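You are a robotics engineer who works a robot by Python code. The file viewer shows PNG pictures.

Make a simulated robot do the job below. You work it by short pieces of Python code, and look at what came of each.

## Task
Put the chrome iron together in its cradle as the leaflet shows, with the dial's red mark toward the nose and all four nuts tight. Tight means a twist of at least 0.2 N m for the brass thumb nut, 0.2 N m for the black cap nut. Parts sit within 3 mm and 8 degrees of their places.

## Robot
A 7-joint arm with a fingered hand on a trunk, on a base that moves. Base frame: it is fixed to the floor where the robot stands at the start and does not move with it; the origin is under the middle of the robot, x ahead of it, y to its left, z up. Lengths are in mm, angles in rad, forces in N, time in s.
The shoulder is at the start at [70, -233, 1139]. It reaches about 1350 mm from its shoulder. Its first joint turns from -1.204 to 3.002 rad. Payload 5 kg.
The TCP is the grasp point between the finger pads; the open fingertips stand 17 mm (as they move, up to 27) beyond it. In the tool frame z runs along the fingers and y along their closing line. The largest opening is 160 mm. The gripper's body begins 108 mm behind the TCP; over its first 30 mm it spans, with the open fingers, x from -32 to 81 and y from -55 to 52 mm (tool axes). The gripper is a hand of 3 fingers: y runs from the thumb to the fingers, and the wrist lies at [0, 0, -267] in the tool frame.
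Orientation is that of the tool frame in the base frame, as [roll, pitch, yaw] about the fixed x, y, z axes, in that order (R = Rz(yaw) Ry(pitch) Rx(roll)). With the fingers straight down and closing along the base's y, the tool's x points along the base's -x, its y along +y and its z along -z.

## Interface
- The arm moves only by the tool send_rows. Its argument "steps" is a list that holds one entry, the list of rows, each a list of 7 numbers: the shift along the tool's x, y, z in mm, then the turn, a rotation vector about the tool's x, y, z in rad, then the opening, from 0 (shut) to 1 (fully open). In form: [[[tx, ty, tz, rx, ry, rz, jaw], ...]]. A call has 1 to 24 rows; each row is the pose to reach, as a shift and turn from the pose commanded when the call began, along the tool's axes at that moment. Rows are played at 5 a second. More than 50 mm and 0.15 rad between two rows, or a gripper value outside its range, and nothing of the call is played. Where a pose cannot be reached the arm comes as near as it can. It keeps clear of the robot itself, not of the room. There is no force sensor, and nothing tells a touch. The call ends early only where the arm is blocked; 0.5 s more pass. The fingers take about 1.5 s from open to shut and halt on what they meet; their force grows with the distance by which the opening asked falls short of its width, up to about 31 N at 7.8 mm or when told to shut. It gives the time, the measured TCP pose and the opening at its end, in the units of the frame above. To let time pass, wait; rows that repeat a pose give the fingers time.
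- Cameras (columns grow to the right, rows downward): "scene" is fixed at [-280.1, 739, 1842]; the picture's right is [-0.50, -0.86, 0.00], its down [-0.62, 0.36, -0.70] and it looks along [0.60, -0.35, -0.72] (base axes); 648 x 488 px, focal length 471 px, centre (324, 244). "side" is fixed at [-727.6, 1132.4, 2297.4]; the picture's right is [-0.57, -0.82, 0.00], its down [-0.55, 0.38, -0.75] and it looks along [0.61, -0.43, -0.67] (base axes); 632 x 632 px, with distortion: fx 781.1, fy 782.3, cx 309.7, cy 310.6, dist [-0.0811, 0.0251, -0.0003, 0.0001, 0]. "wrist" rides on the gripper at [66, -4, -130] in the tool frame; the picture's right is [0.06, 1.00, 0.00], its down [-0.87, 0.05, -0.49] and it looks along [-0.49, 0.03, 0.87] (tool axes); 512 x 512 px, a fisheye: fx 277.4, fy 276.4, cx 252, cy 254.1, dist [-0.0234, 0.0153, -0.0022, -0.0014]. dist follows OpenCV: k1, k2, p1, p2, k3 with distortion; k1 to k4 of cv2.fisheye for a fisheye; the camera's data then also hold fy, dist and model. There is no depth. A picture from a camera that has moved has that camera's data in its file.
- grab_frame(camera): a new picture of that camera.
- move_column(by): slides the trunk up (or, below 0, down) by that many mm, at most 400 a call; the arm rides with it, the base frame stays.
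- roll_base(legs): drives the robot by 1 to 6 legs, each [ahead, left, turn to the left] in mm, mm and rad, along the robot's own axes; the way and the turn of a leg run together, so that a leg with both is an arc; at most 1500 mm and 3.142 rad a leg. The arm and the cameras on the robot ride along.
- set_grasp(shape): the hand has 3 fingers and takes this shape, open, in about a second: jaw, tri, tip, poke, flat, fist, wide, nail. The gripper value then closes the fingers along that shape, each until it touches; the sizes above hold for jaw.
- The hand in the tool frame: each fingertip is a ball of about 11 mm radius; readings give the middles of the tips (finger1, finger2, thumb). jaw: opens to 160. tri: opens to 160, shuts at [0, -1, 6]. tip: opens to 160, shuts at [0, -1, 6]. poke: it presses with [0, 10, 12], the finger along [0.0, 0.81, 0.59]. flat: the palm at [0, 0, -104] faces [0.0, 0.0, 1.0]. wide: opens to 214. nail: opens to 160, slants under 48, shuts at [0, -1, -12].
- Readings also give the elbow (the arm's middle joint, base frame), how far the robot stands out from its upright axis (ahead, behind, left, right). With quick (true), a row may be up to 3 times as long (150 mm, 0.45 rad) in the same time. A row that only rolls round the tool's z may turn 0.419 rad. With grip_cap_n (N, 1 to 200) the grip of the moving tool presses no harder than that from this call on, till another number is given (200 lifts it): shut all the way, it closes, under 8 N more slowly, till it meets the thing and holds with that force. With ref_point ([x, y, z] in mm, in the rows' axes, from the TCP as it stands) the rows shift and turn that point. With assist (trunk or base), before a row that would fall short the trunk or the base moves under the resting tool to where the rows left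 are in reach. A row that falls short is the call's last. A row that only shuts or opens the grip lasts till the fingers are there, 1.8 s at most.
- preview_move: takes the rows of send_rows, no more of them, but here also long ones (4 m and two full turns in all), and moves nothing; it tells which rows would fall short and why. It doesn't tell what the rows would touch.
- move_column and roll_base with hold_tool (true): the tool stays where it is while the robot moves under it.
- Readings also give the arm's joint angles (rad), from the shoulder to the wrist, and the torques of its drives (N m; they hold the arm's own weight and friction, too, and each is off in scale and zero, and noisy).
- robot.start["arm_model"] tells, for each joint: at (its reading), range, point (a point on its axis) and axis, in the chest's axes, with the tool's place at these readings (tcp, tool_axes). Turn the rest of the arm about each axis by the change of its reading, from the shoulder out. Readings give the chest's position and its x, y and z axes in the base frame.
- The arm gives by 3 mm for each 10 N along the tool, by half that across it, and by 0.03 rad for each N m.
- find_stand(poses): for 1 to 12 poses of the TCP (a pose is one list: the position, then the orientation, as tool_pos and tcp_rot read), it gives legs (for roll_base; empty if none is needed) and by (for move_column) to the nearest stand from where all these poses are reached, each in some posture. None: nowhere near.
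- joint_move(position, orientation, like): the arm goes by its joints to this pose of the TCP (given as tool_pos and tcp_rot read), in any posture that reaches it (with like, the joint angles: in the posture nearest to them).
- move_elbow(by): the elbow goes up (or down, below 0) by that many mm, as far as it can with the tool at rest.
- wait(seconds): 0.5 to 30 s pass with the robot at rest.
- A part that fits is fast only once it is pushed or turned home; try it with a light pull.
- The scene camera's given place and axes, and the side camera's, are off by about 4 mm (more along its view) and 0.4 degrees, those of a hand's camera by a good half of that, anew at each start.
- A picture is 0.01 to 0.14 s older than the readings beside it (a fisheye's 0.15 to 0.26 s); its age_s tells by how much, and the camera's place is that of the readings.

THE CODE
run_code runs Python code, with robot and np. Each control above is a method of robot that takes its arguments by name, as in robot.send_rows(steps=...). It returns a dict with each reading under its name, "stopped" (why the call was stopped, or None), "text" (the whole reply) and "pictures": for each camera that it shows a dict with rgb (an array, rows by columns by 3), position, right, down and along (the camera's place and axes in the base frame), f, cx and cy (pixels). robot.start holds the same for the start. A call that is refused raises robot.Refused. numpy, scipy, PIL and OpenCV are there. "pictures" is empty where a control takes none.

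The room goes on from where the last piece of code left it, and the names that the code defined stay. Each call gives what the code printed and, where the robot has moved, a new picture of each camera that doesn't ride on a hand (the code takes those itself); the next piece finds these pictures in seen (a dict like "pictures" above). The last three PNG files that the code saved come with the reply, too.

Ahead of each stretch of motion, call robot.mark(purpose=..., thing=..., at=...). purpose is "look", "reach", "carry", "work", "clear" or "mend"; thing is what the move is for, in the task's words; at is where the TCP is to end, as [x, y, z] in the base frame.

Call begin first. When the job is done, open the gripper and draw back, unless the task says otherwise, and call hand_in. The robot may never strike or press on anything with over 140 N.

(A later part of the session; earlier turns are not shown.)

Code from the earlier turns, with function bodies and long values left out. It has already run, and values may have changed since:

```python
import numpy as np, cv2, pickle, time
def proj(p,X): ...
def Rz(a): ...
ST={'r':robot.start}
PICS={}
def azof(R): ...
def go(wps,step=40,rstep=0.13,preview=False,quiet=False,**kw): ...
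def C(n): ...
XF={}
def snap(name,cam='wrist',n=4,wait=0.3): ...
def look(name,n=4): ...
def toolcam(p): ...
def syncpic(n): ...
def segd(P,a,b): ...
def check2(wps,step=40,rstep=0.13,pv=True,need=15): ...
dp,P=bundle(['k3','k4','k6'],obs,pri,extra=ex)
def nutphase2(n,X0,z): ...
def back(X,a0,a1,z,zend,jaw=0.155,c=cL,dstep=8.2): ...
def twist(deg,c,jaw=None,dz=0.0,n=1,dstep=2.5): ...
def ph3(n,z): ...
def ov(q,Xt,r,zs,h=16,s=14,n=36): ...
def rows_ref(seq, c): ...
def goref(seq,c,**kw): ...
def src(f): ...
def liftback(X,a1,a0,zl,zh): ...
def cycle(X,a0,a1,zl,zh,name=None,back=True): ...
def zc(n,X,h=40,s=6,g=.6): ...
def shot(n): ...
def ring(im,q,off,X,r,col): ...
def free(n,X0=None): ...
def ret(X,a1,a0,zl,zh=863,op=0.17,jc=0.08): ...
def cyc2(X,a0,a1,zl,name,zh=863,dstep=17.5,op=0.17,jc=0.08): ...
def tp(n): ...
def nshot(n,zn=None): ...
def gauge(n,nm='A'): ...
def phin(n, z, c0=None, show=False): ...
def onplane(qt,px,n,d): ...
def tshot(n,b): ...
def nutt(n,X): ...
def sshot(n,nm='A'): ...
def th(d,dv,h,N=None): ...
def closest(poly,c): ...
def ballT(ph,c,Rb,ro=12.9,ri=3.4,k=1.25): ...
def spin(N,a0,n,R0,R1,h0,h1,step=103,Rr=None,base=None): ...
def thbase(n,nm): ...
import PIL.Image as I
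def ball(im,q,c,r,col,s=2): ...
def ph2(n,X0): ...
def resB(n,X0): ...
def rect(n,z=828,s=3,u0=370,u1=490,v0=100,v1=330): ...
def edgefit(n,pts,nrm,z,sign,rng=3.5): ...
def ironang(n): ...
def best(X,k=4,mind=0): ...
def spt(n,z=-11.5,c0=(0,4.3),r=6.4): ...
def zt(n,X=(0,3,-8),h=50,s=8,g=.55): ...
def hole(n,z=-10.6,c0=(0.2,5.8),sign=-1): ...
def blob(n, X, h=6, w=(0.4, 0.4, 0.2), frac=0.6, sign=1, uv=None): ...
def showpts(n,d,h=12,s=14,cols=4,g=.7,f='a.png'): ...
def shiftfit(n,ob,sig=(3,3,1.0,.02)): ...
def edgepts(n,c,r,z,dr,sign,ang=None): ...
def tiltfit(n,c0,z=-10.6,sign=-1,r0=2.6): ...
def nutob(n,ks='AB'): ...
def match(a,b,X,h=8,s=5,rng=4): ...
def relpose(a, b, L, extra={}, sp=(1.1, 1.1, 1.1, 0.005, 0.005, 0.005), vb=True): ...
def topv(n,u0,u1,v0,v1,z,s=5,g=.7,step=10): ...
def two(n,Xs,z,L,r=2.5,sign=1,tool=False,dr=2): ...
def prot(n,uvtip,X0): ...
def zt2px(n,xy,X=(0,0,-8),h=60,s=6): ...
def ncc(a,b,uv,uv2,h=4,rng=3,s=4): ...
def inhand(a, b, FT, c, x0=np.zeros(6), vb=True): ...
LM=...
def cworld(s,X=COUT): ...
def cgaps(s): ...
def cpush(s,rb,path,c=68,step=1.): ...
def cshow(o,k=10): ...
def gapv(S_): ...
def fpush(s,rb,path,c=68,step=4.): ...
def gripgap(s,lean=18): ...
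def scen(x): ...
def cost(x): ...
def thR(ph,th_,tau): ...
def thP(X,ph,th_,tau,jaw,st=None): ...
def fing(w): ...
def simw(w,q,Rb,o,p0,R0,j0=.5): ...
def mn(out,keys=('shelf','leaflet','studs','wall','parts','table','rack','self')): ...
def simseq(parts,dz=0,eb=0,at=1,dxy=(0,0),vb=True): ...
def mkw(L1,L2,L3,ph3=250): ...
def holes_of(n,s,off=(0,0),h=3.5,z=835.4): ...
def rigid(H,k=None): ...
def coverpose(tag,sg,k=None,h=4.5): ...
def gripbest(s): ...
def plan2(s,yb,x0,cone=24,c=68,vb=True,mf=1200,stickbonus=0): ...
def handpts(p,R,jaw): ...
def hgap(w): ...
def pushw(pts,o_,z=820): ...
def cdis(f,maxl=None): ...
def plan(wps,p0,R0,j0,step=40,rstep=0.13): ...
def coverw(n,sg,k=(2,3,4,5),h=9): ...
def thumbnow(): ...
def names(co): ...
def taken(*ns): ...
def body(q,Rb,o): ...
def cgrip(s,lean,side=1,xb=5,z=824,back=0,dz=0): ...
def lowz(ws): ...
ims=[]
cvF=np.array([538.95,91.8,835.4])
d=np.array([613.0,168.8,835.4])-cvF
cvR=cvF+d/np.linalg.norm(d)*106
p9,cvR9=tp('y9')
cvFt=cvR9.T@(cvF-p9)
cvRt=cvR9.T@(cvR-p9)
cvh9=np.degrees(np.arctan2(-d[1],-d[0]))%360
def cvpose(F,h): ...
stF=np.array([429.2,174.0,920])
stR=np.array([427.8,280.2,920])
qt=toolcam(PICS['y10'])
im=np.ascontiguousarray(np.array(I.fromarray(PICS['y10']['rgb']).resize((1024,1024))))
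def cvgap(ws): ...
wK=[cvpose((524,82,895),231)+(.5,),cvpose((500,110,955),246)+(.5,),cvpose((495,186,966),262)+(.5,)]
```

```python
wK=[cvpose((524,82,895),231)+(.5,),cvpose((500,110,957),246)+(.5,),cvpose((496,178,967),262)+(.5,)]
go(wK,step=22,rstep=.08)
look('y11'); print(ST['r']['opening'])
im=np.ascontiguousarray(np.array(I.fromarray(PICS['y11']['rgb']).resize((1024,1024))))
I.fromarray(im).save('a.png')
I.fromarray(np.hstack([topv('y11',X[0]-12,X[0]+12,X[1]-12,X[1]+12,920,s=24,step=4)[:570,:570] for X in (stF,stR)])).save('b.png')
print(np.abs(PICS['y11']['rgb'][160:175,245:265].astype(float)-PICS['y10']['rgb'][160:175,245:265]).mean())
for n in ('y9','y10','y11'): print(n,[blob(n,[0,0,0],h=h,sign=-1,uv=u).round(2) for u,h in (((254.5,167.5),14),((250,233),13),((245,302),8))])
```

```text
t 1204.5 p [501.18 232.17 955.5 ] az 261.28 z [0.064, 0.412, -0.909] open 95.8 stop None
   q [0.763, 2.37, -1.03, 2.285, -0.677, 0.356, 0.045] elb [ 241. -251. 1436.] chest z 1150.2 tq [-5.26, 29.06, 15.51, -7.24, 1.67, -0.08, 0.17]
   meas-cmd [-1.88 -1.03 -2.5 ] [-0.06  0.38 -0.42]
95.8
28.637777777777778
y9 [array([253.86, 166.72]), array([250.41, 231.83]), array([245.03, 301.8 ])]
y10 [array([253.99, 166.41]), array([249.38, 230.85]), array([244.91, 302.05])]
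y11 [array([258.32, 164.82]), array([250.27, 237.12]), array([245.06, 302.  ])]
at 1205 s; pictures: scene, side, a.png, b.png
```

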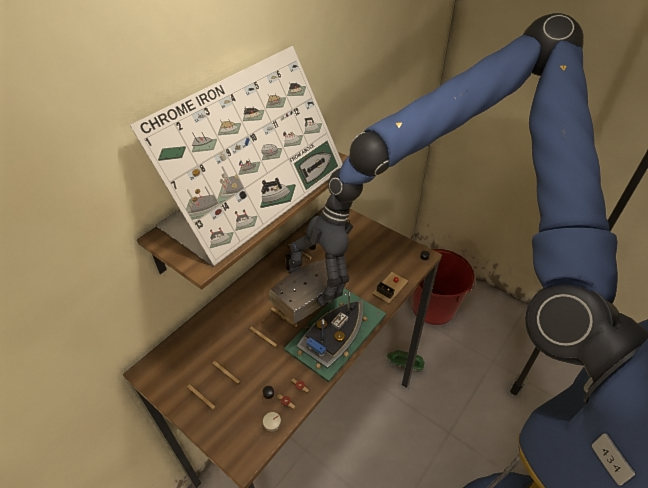

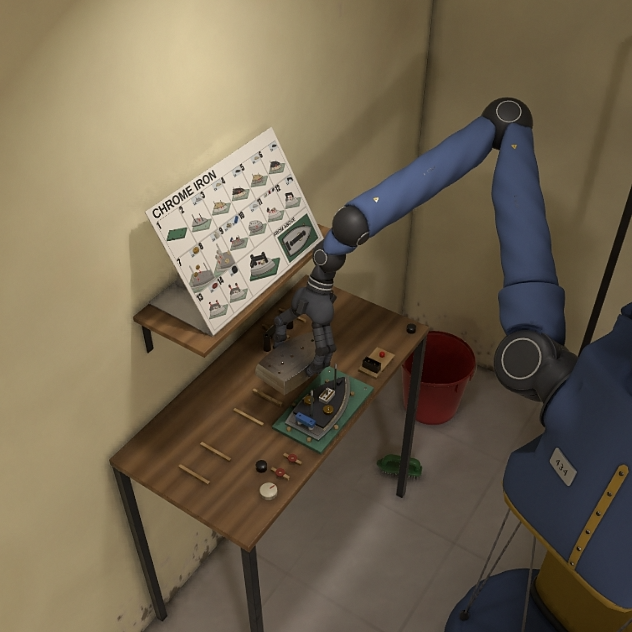

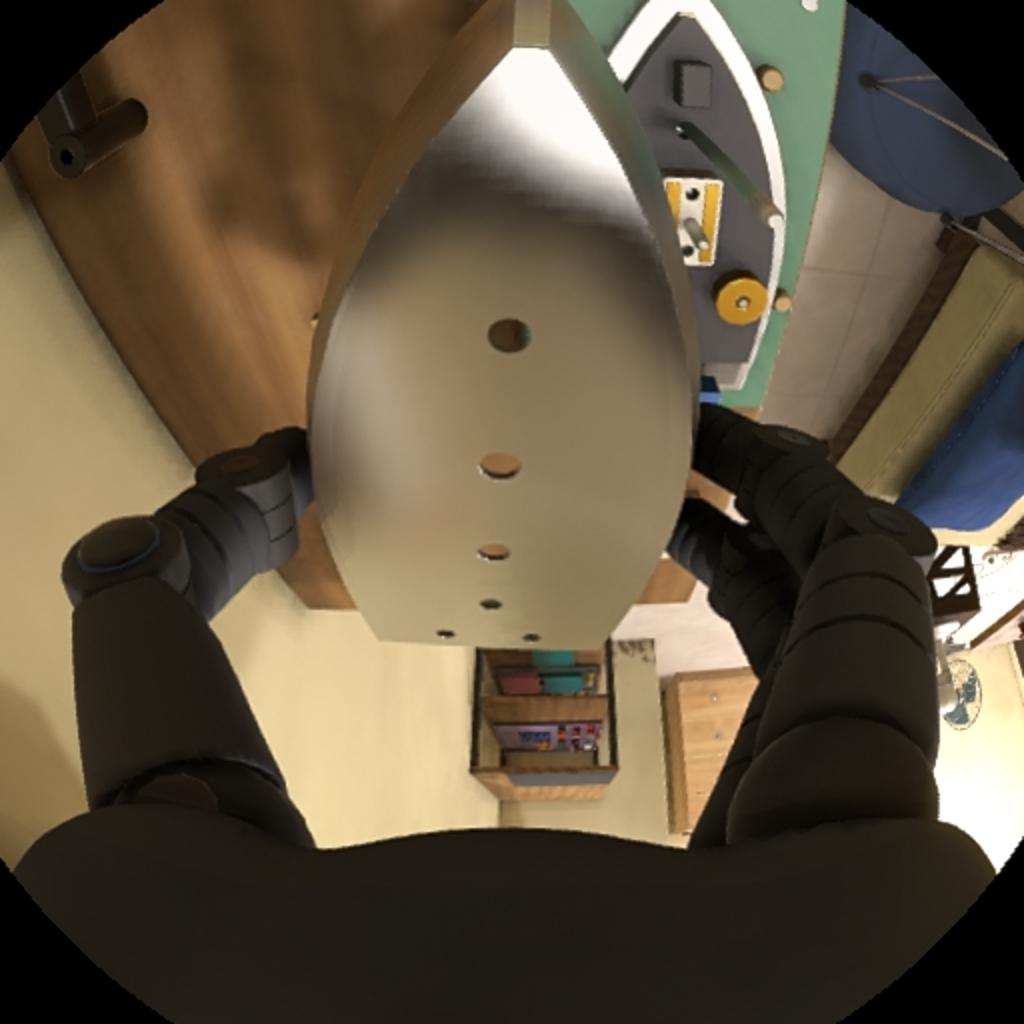

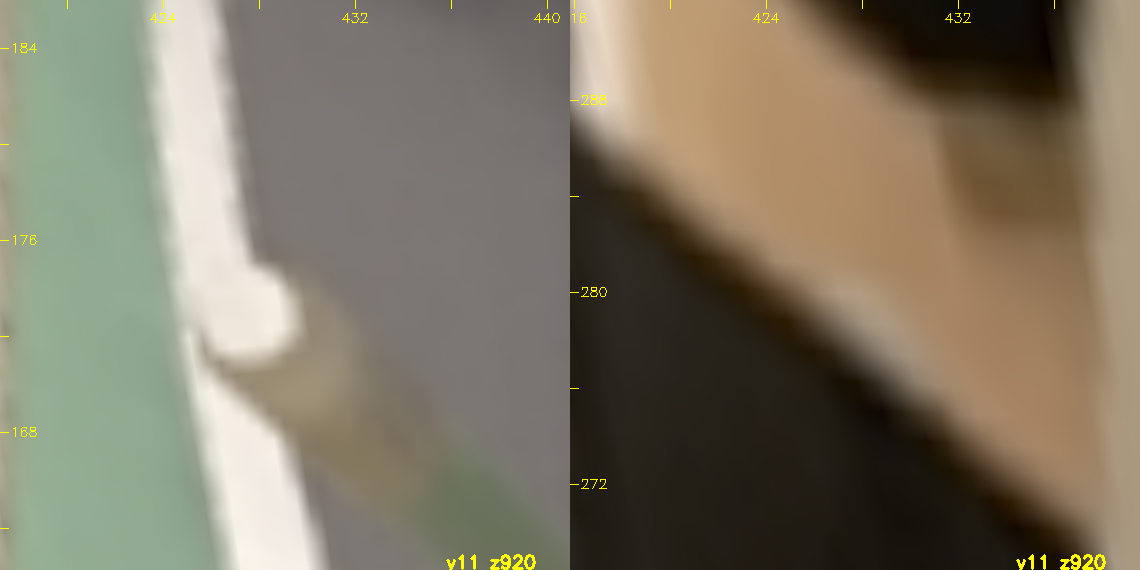

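```python
ims=[]
for k,X,r in (('pegNN',XF['pegNN'],4.5),('pegSN',XF['pegSN'],4.5),('scrN',XF['scrN'],3.5),('B',P['B'],2.2),('base',[429,174,830.3],3),('spindle',[429,209.5,862],2.2)):
    X=np.array(X,float); im=topv('y11',X[0]-10,X[0]+10,X[1]-10,X[1]+10,X[2],s=20,step=2)[:400,:400].copy(); cv2.drawMarker(im,(200,200),(255,0,0),cv2.MARKER_CROSS,14,1); cv2.putText(im,k,(150,60),0,.7,(0,255,255),2); ims.append(im)
I.fromarray(np.vstack([np.hstack(ims[:3]),np.hstack(ims[3:])])).save('a.png')
for n in ('x0','x1','x2','x5','x6','w7','w8'): print(n,tp(n)[0].round(),round(azof(tp(n)[1])))
```

```text
x0 [ 708. -141.  855.] 158
x1 [ 710. -144.  800.] 158
x2 [ 701. -143.  834.] 158
x5 [426. 211. 835.] 272
x6 [404. 210. 884.] 271
w7 [426. 307. 838.] 360
w8 [428. 306. 944.] 360
at 1205 s; pictures: a.png
```

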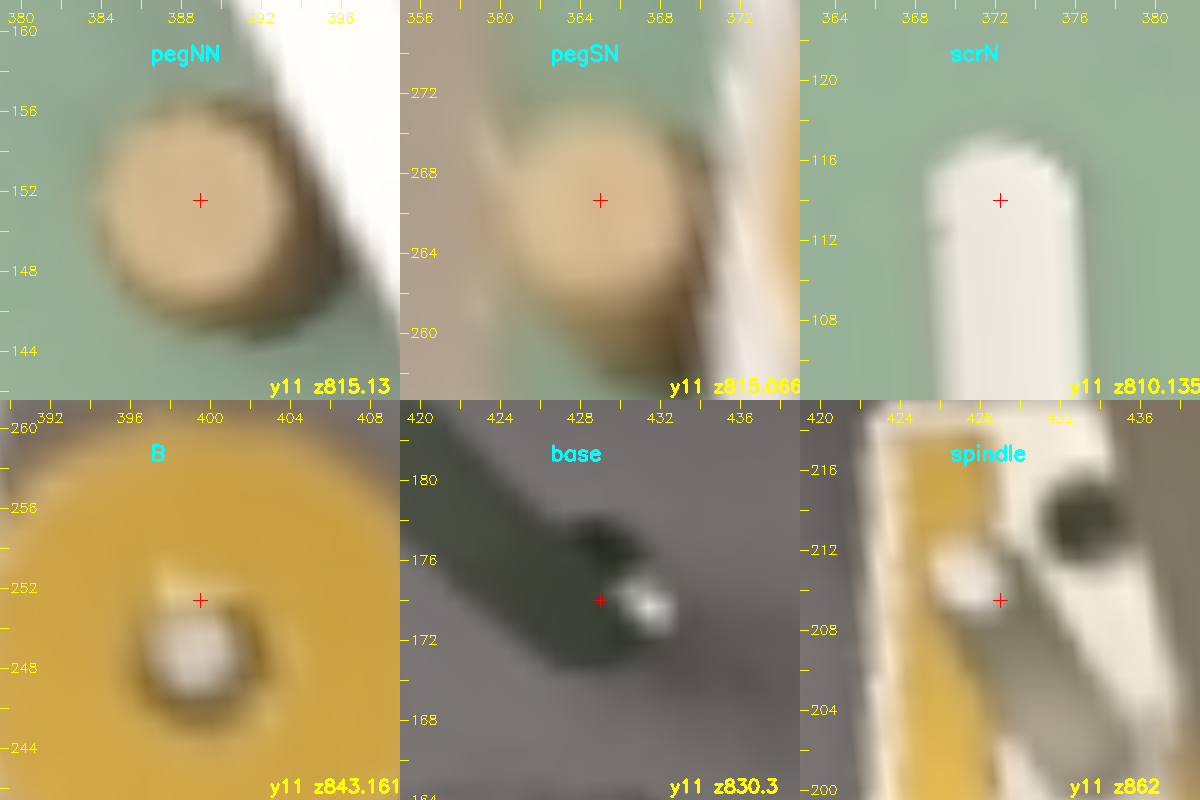

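```python
syncpic('y11')
stF=np.array([427.7,173.1,920.])
w=[cvpose((stF[0]+12,stF[1],965),269.5)+(.5,22),cvpose((stF[0],stF[1],955),270.5)+(.5,14),cvpose((stF[0],stF[1],926),270.5)+(.5,12)]
print(cvgap(w[:1]))
go(w,rstep=.06)
look('y12'); p,R=tp('y12'); F=p+R@cvFt; Rr=p+R@cvRt; print(F.round(2),Rr.round(2),np.degrees(np.arctan2(*(F-Rr)[1::-1]))%360)
I.fromarray(PICS['y12']['rgb']).resize((1024,1024)).save('a.png')
I.fromarray(np.hstack([zt('y12',cvFt,h=25,s=12,g=.5),zt('y12',cvRt,h=25,s=12,g=.5)])).save('b.png')
```

```text
[  8.7  27.2 146. ]
t 1206.9 p [429.43 232.76 915.1 ] az 270.73 z [0.006, 0.412, -0.911] open 95.8 stop None
   q [0.792, 2.381, -1.112, 2.414, -0.641, 0.297, -0.08] elb [ 237. -262. 1432.] chest z 1150.2 tq [-7.21, 27.03, 14.39, -5.62, 1.62, -0.06, 0.18]
   meas-cmd [ 2.91  4.01 -1.9 ] [-0.4  -0.21  0.27]
[430.74 177.11 924.9 ] [429.4  283.1  923.95] 270.7229097020514
at 1207 s; pictures: scene, side, a.png, b.png
```

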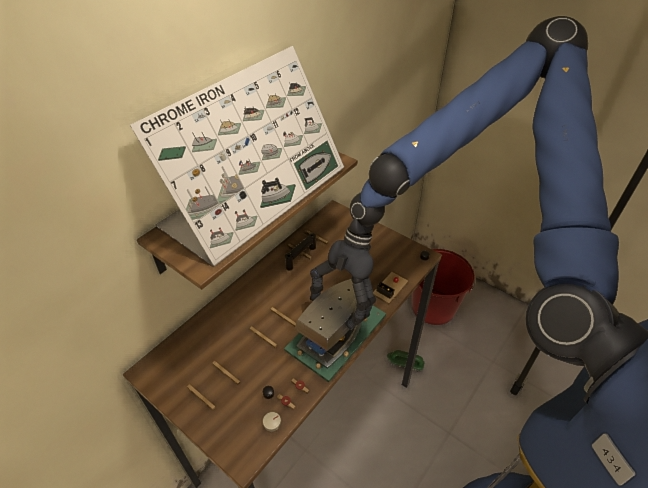

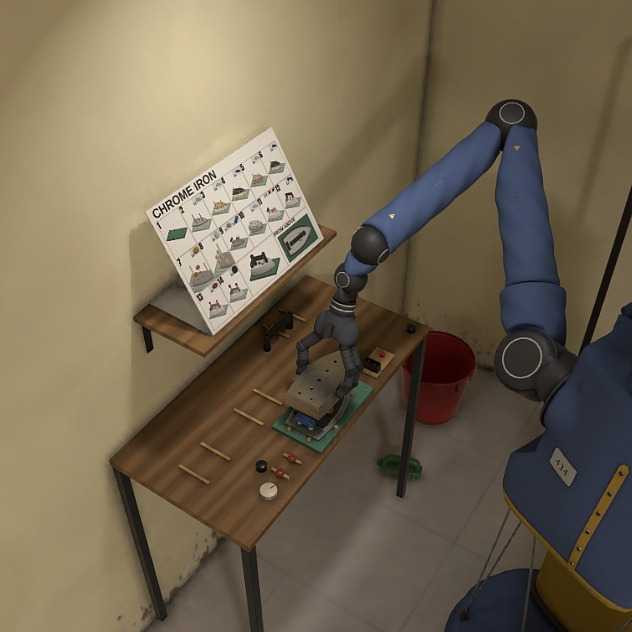

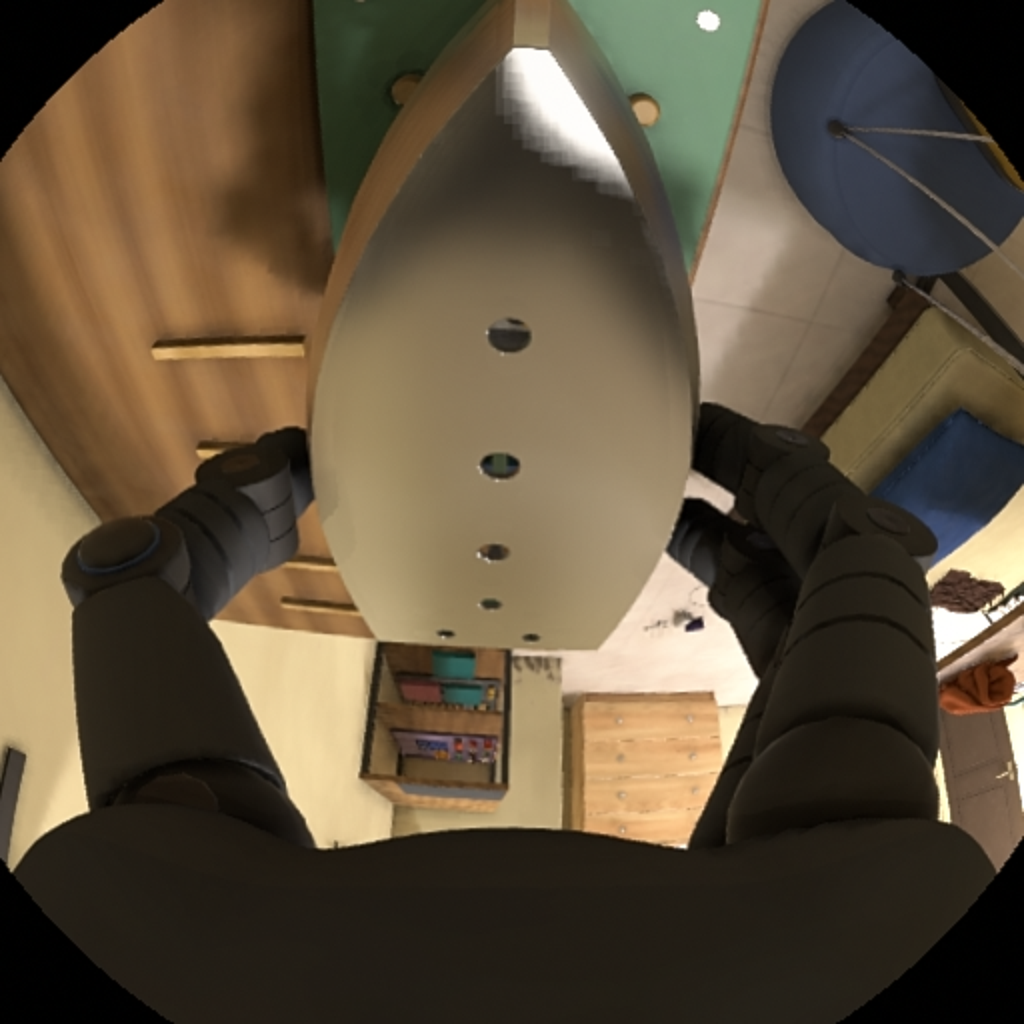

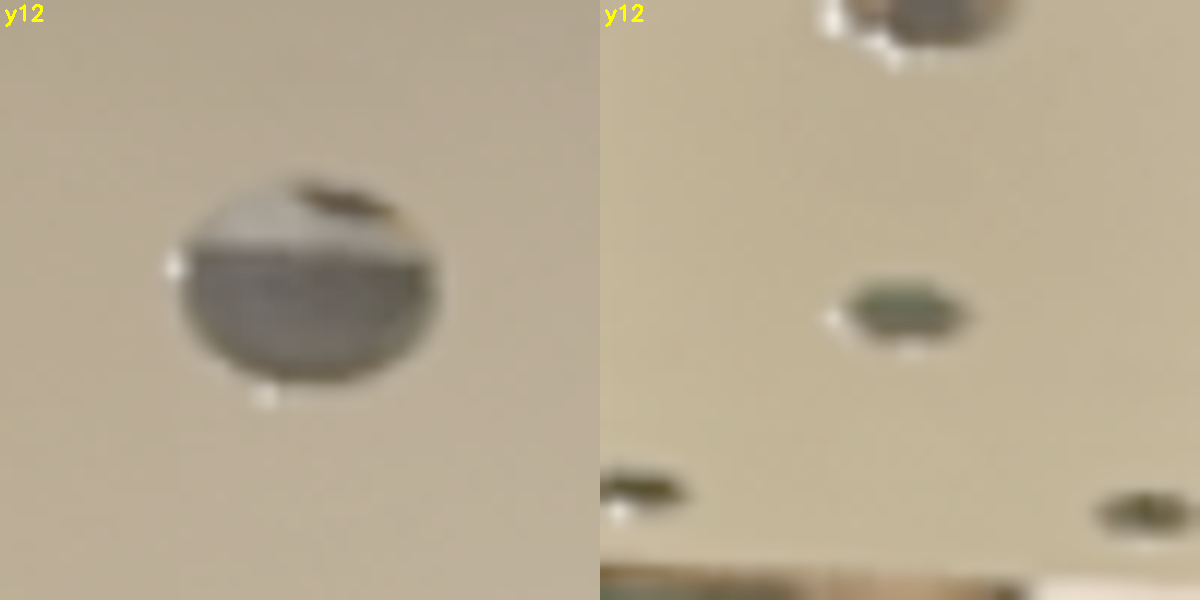

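```python
ims=[]
for k,X in (('pegNN',XF['pegNN']),('pegNF',XF['pegNF']),('scrN',XF['scrN'])):
    X=np.array(X,float); im=topv('y12',X[0]-10,X[0]+10,X[1]-10,X[1]+10,X[2],s=20,step=2,g=.55)[:400,:400].copy(); cv2.drawMarker(im,(200,200),(255,0,0),cv2.MARKER_CROSS,14,1); cv2.circle(im,(200,200),92 if 'peg' in k else 72,(255,0,0),1); cv2.putText(im,k,(150,60),0,.7,(0,255,255),2); ims.append(im)
I.fromarray(np.hstack(ims)).save('a.png')
```

```text
at 1207 s; pictures: a.png
```

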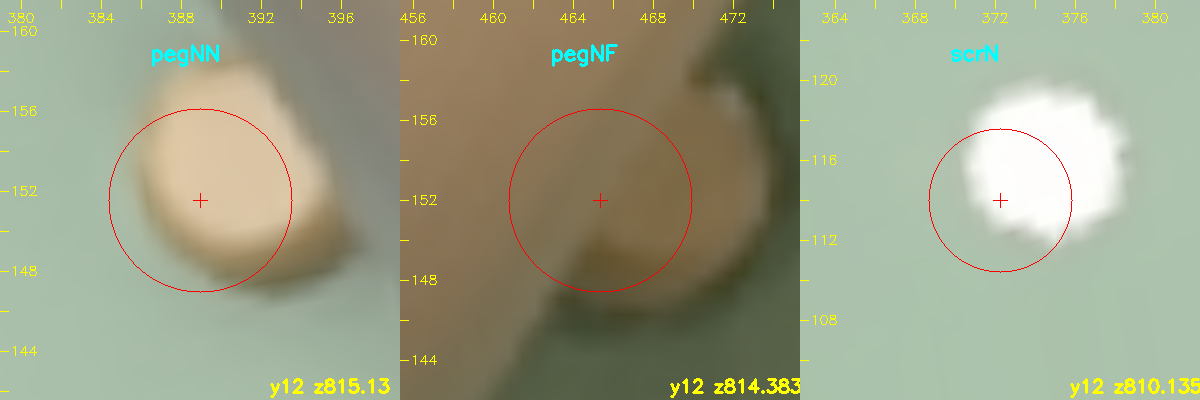

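```python
syncpic('y12')
go([(ST['cp']+[-1.0,-2.2,-0.8],ST['cR'],.5)])
look('y13'); p,R=tp('y13'); F=p+R@cvFt; Rr=p+R@cvRt; print(F.round(2),Rr.round(2),np.degrees(np.arctan2(*(F-Rr)[1::-1]))%360)
I.fromarray(np.hstack([zt('y13',cvFt,h=20,s=15,g=.6),zt('y13',cvRt,h=20,s=15,g=.6)])).save('b.png')
im=topv('y13',F[0]-8,F[0]+8,F[1]-8,F[1]+8,F[2],s=40,step=2,g=.7); cv2.circle(im,(320,320),152,(255,0,0),1); I.fromarray(im).save('a.png')
```

```text
t 1207.8 p [428.55 228.27 916.3 ] az 270.73 z [0.008, 0.411, -0.912] open 95.8 stop None
   q [0.796, 2.384, -1.119, 2.414, -0.639, 0.297, -0.086] elb [ 234. -265. 1430.] chest z 1150.2 tq [-7.16, 26.58, 14.28, -5.76, 1.63, 0.08, 0.17]
   meas-cmd [ 0.15 -2.19  1.7 ] [0. 0. 0.]
[429.88 172.94 925.9 ] [428.54 278.93 924.95] 270.7229097020514
at 1208 s; pictures: scene, side, b.png, a.png
```

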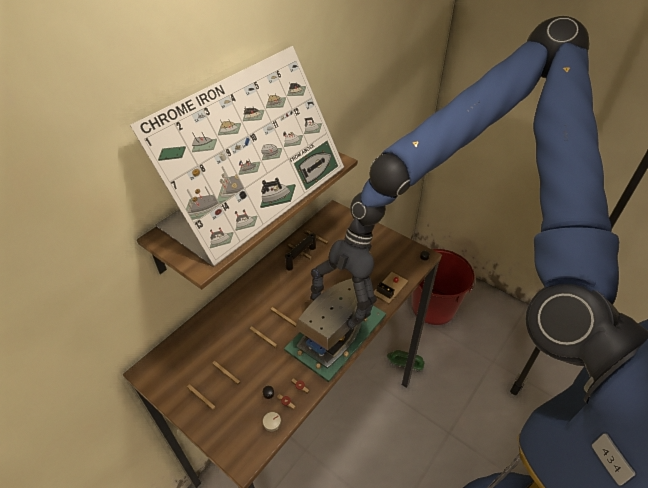

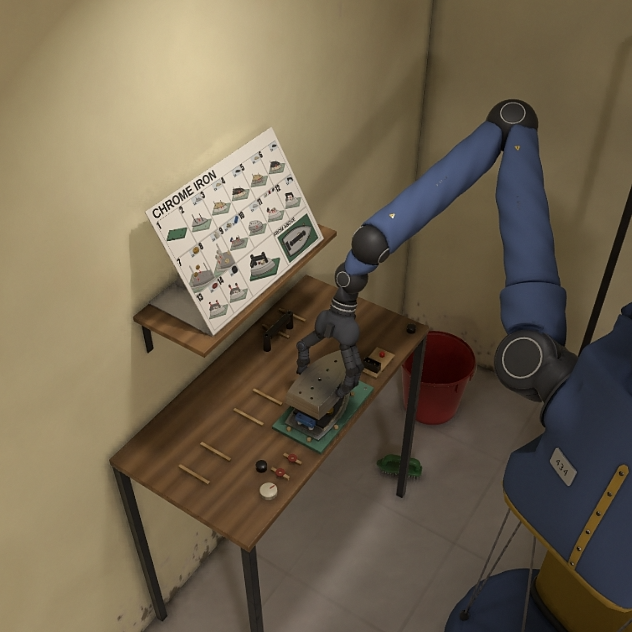

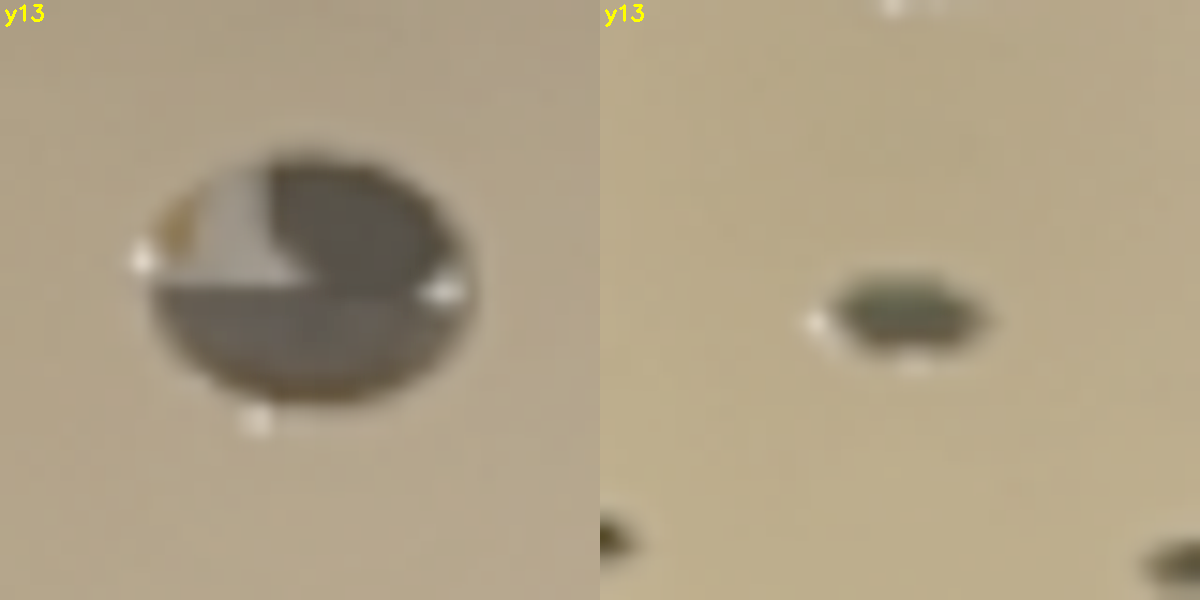

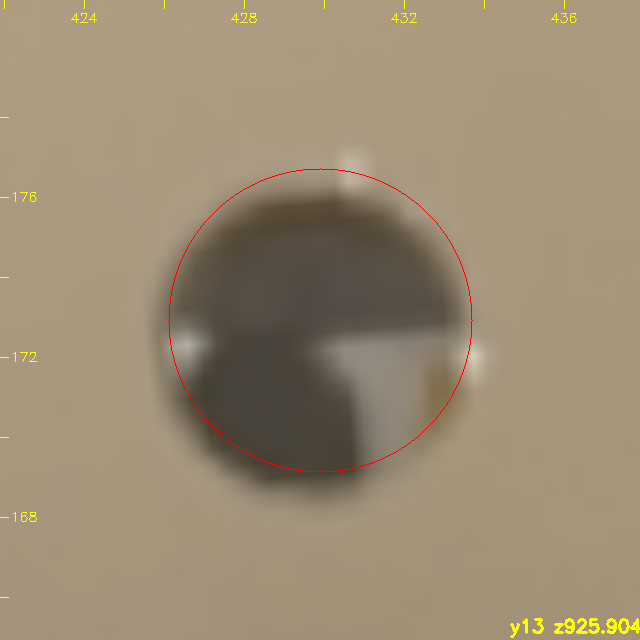

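```python
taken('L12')
L12=[(372.2+2,114+2,810.1,6),(387,152,815,5),(470,152,814.4,5),(614,273,805.5,8),(614,353,805.5,8),(560,273,805.5,8),(503,130,810,8),(358,150,810,8),(614,485,805,14),(614,564,805,14)]
f=relpose('y12','y13',L12)
p12,R12=tp('y12'); p13,R13=tp('y13')
X=p12+R12@cvFt; print('old hole pos seen from y13, minus hole (world axes):',(R13@(f(X)-cvFt)).round(2))
```

```text
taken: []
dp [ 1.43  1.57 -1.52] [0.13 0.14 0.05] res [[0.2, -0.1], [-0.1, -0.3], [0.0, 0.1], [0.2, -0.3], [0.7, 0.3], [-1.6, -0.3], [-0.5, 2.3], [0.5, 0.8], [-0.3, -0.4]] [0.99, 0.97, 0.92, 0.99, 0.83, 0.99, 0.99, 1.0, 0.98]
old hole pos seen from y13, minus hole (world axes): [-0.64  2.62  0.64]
at 1208 s; pictures: none, as the robot has not moved
```

```python
go([(ST['cp']+[-1.2,0.9,-1.5],ST['cR'],.5),(ST['cp']+[-1.2,0.9,-5],ST['cR'],.5,2)])
look('y14'); p,R=tp('y14'); F=p+R@cvFt; Rr=p+R@cvRt; print(F.round(2),Rr.round(2),np.degrees(np.arctan2(*(F-Rr)[1::-1]))%360)
I.fromarray(np.hstack([zt('y14',cvFt,h=20,s=15,g=.6),zt('y14',cvRt,h=20,s=15,g=.6)])).save('b.png')
f=relpose('y13','y14',L12); p13,R13=tp('y13'); print('moved',-(R@(f(p13+R13@cvFt)-cvFt)).round(2))
```

```text
t 1209.1 p [426.58 230.11 911.5 ] az 270.73 z [0.008, 0.412, -0.911] open 95.8 stop None
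   q [0.796, 2.379, -1.126, 2.417, -0.635, 0.284, -0.086] elb [ 235. -262. 1431.] chest z 1150.3 tq [-7.79, 26.7, 12.61, -5.28, 0.93, 0.06, 0.12]
   meas-cmd [-0.61 -1.26  1.9 ] [ 0.11  0.   -0.  ]
[428.52 174.43 919.7 ] [427.19 280.42 918.75] 270.7229097020514
dp [-0.81 -0.55  0.89] [ 0.05 -0.03  0.03] res [[0.2, 0.1], [-0.7, 0.1], [0.3, -0.1], [-0.1, -0.2], [-0.1, -0.0], [-1.4, -0.1], [0.1, -0.0], [1.8, 0.7], [0.1, -0.2]] [0.99, 0.94, 0.92, 0.99, 0.98, 0.99, 1.0, 0.96, 0.99]
moved [-2.14  0.93 -5.36]
at 1210 s; pictures: scene, side, b.png
```

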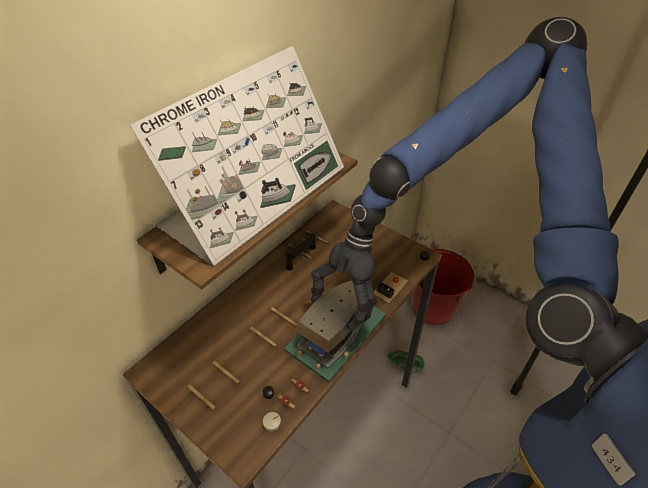

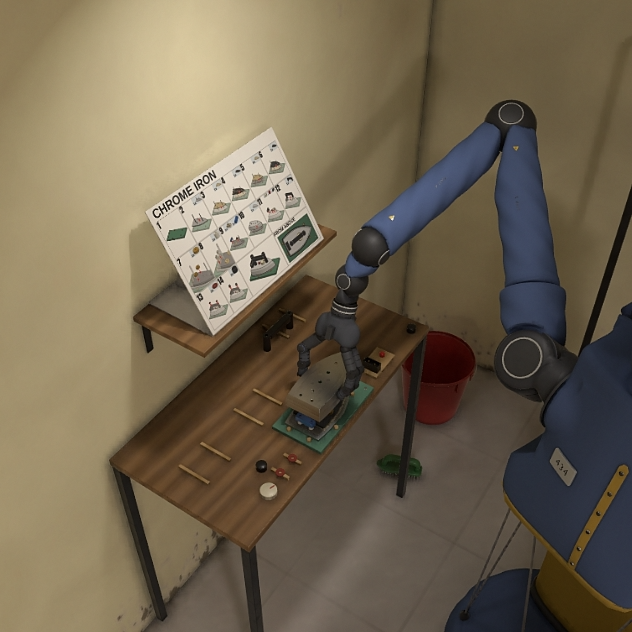

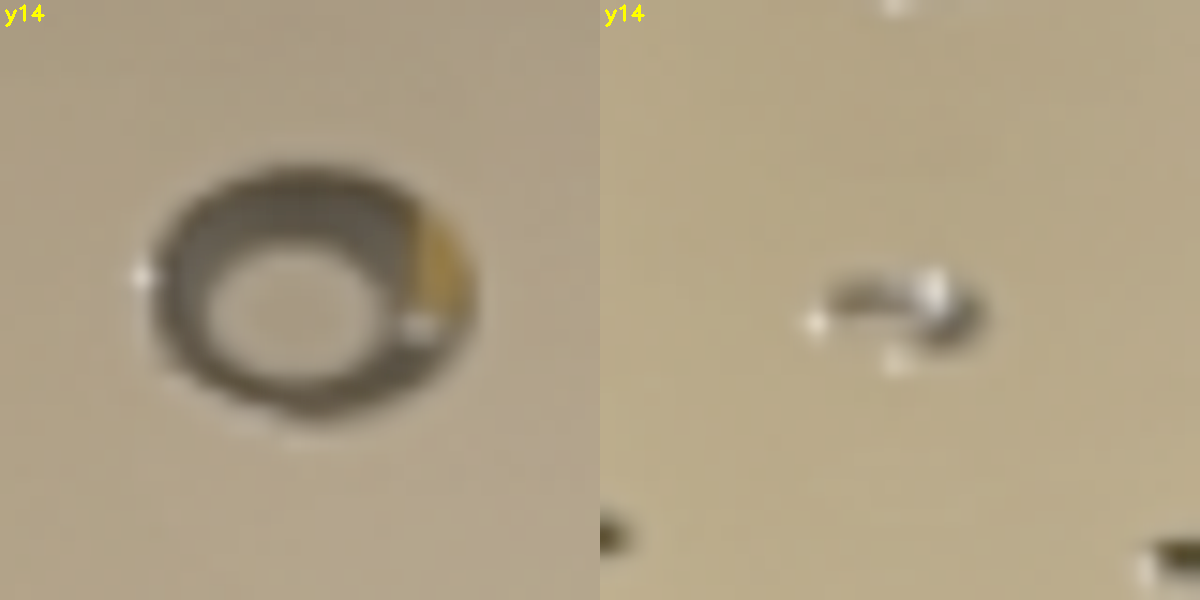

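```python
c0=ST['cp'].copy()
go([(c0+[0.6,0.2,-6],ST['cR'],.5,3),(c0+[0.7,0.3,-54],ST['cR'],.5,8)])
look('y15'); p,R=tp('y15'); F=p+R@cvFt; Rr=p+R@cvRt; print(F.round(2),Rr.round(2),np.degrees(np.arctan2(*(F-Rr)[1::-1]))%360)
I.fromarray(PICS['y15']['rgb']).resize((1024,1024)).save('a.png')
cvSt=cvFt+(cvRt-cvFt)*36/106
I.fromarray(np.hstack([zt('y15',cvFt,h=25,s=12,g=.6),zt('y15',cvSt,h=25,s=12,g=.6)])).save('b.png')
```

```text
t 1214.0 p [425.59 229.21 855.7 ] az 270.73 z [0.008, 0.411, -0.912] open 95.8 stop None
   q [0.805, 2.309, -1.236, 2.412, -0.604, 0.182, -0.134] elb [ 271. -256. 1402.] chest z 1148.3 tq [-5.33, 28.16, 14.43, -4.24, 1.69, 0.09, 0.15]
   meas-cmd [-2.31 -2.46  0.1 ] [0. 0. 0.]
[426.97 173.75 865.2 ] [425.63 279.73 864.25] 270.7229097020514
at 1215 s; pictures: scene, side, a.png, b.png
```

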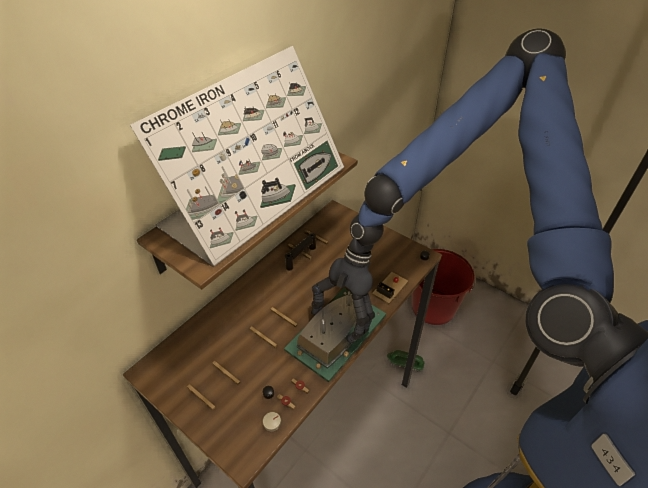

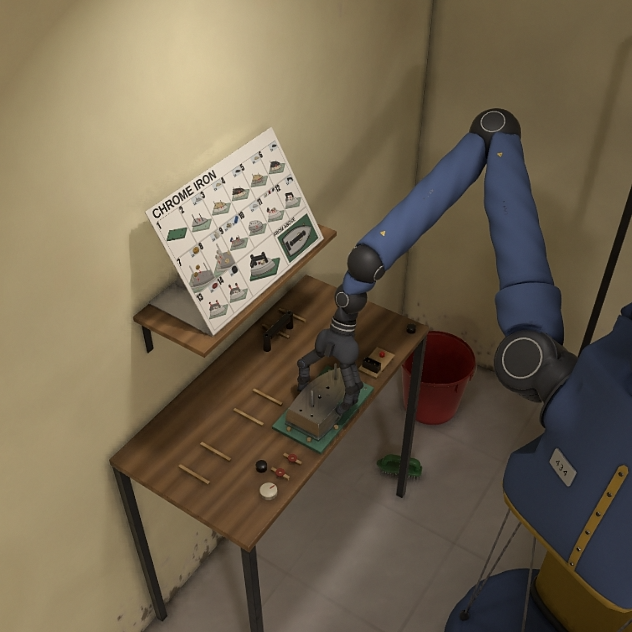

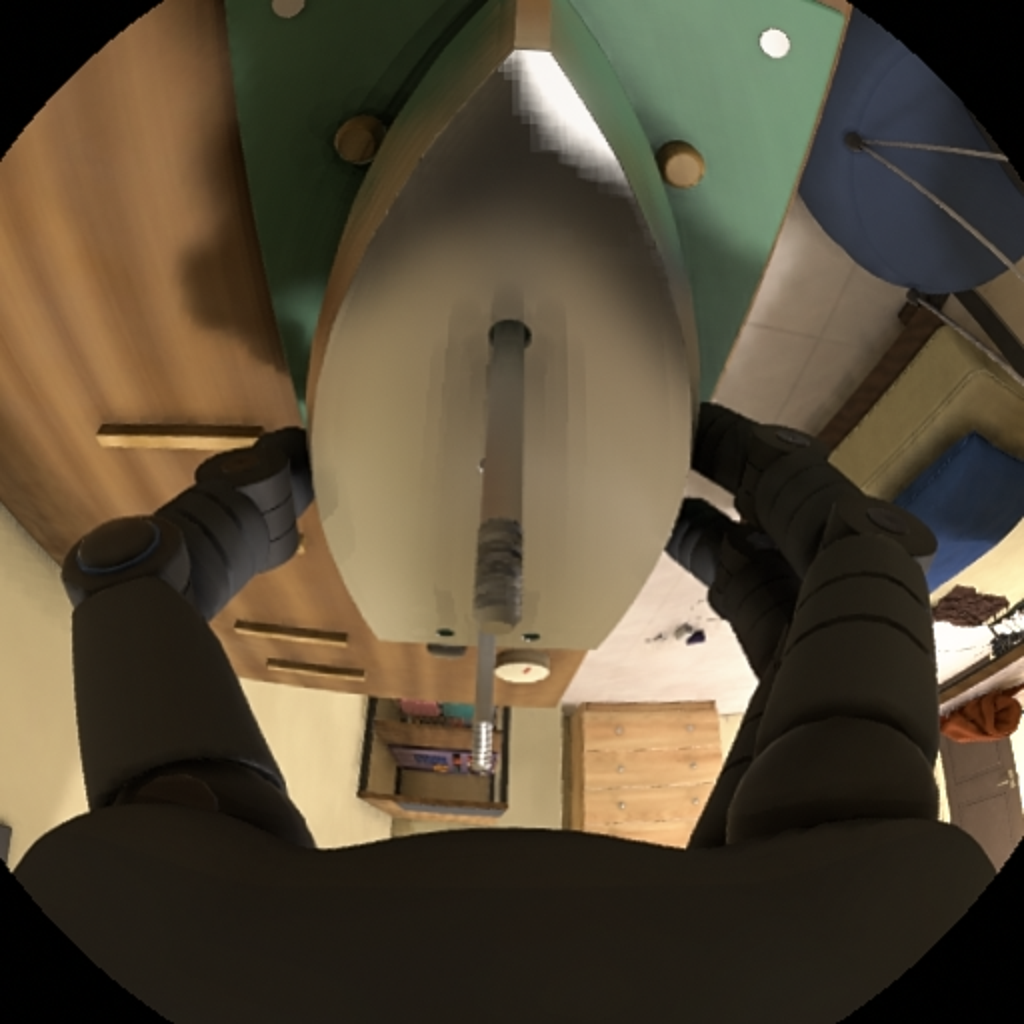

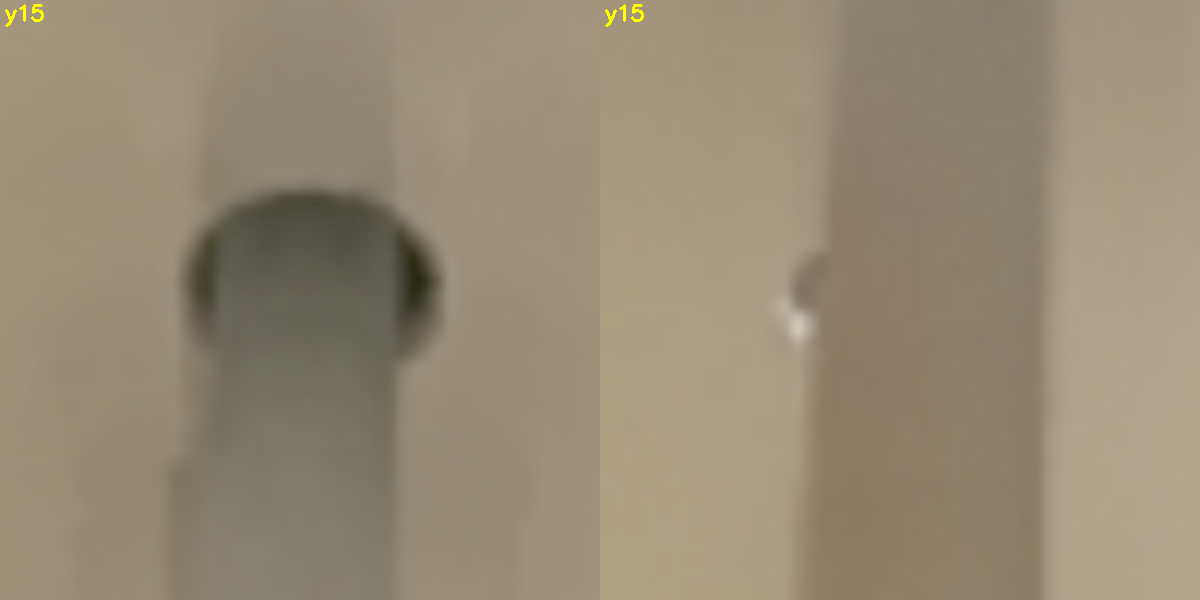

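```python
c0=ST['cp'].copy()
go([(c0+[0,0,-10.5],ST['cR'],.5,2.7)])
look('y16'); p,R=tp('y16'); F=p+R@cvFt; print(F.round(2))
I.fromarray(PICS['y16']['rgb']).resize((1024,1024)).save('a.png')
L15=[(372.2,114,810.1,6),(388.9,151.6,815,6),(467,152,814.4,6),(614,273,805.5,8),(482,113.7,810,5),(358,101,810,6),(614,485,805,14),(614,564,805,14)]
f=relpose('y15','y16',L15); p15,R15=tp('y15'); print('moved',-(R@(f(p15+R15@cvFt)-cvFt)).round(2))
for n in ('y14','y15','y16'): print(n,[blob(n,[0,0,0],h=h,sign=-1,uv=u).round(2) for u,h in (((222.5,316.5),6),((265.5,318.5),6))])
snap('y16s','scene',n=5,wait=0); u=np.ravel(proj(C('y16s'),np.array([415,235,850.]))); I.fromarray(PICS['y16s']['rgb']).crop((u[0]-60,u[1]-55,u[0]+60,u[1]+55)).resize((1080,990),I.BICUBIC).save('b.png')
```

```text
t 1215.8 p [426.29 229.9  846.6 ] az 270.73 z [0.008, 0.412, -0.911] open 95.7 stop None
   q [0.805, 2.297, -1.255, 2.41, -0.595, 0.166, -0.143] elb [ 271. -257. 1397.] chest z 1148.3 tq [-6.09, 26.71, 12.76, -3.2, 1.55, 0.02, 0.11]
   meas-cmd [-1.61 -1.76  1.5 ] [ 0.11  0.   -0.  ]
[427.7  174.33 855.89]
dp [-0.58 -0.73  0.45] [-0.01  0.19 -0.06] res [[-0.4, 0.2], [-0.0, -0.0], [-0.0, 0.0], [0.1, 0.1], [0.3, 0.4], [1.7, -3.9], [-1.2, -0.1], [0.1, 0.0]] [0.99, 0.98, 0.87, 0.99, 0.99, 0.94, 0.89, 0.96]
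moved [ 0.15 -0.15 -8.86]
y14 [array([222.54, 316.02]), array([265.3 , 317.66])]
y15 [array([222.52, 316.11]), array([265.49, 317.79])]
y16 [array([222.59, 316.45]), array([264.64, 318.59])]
at 1216 s; pictures: scene, side, a.png, b.png
```

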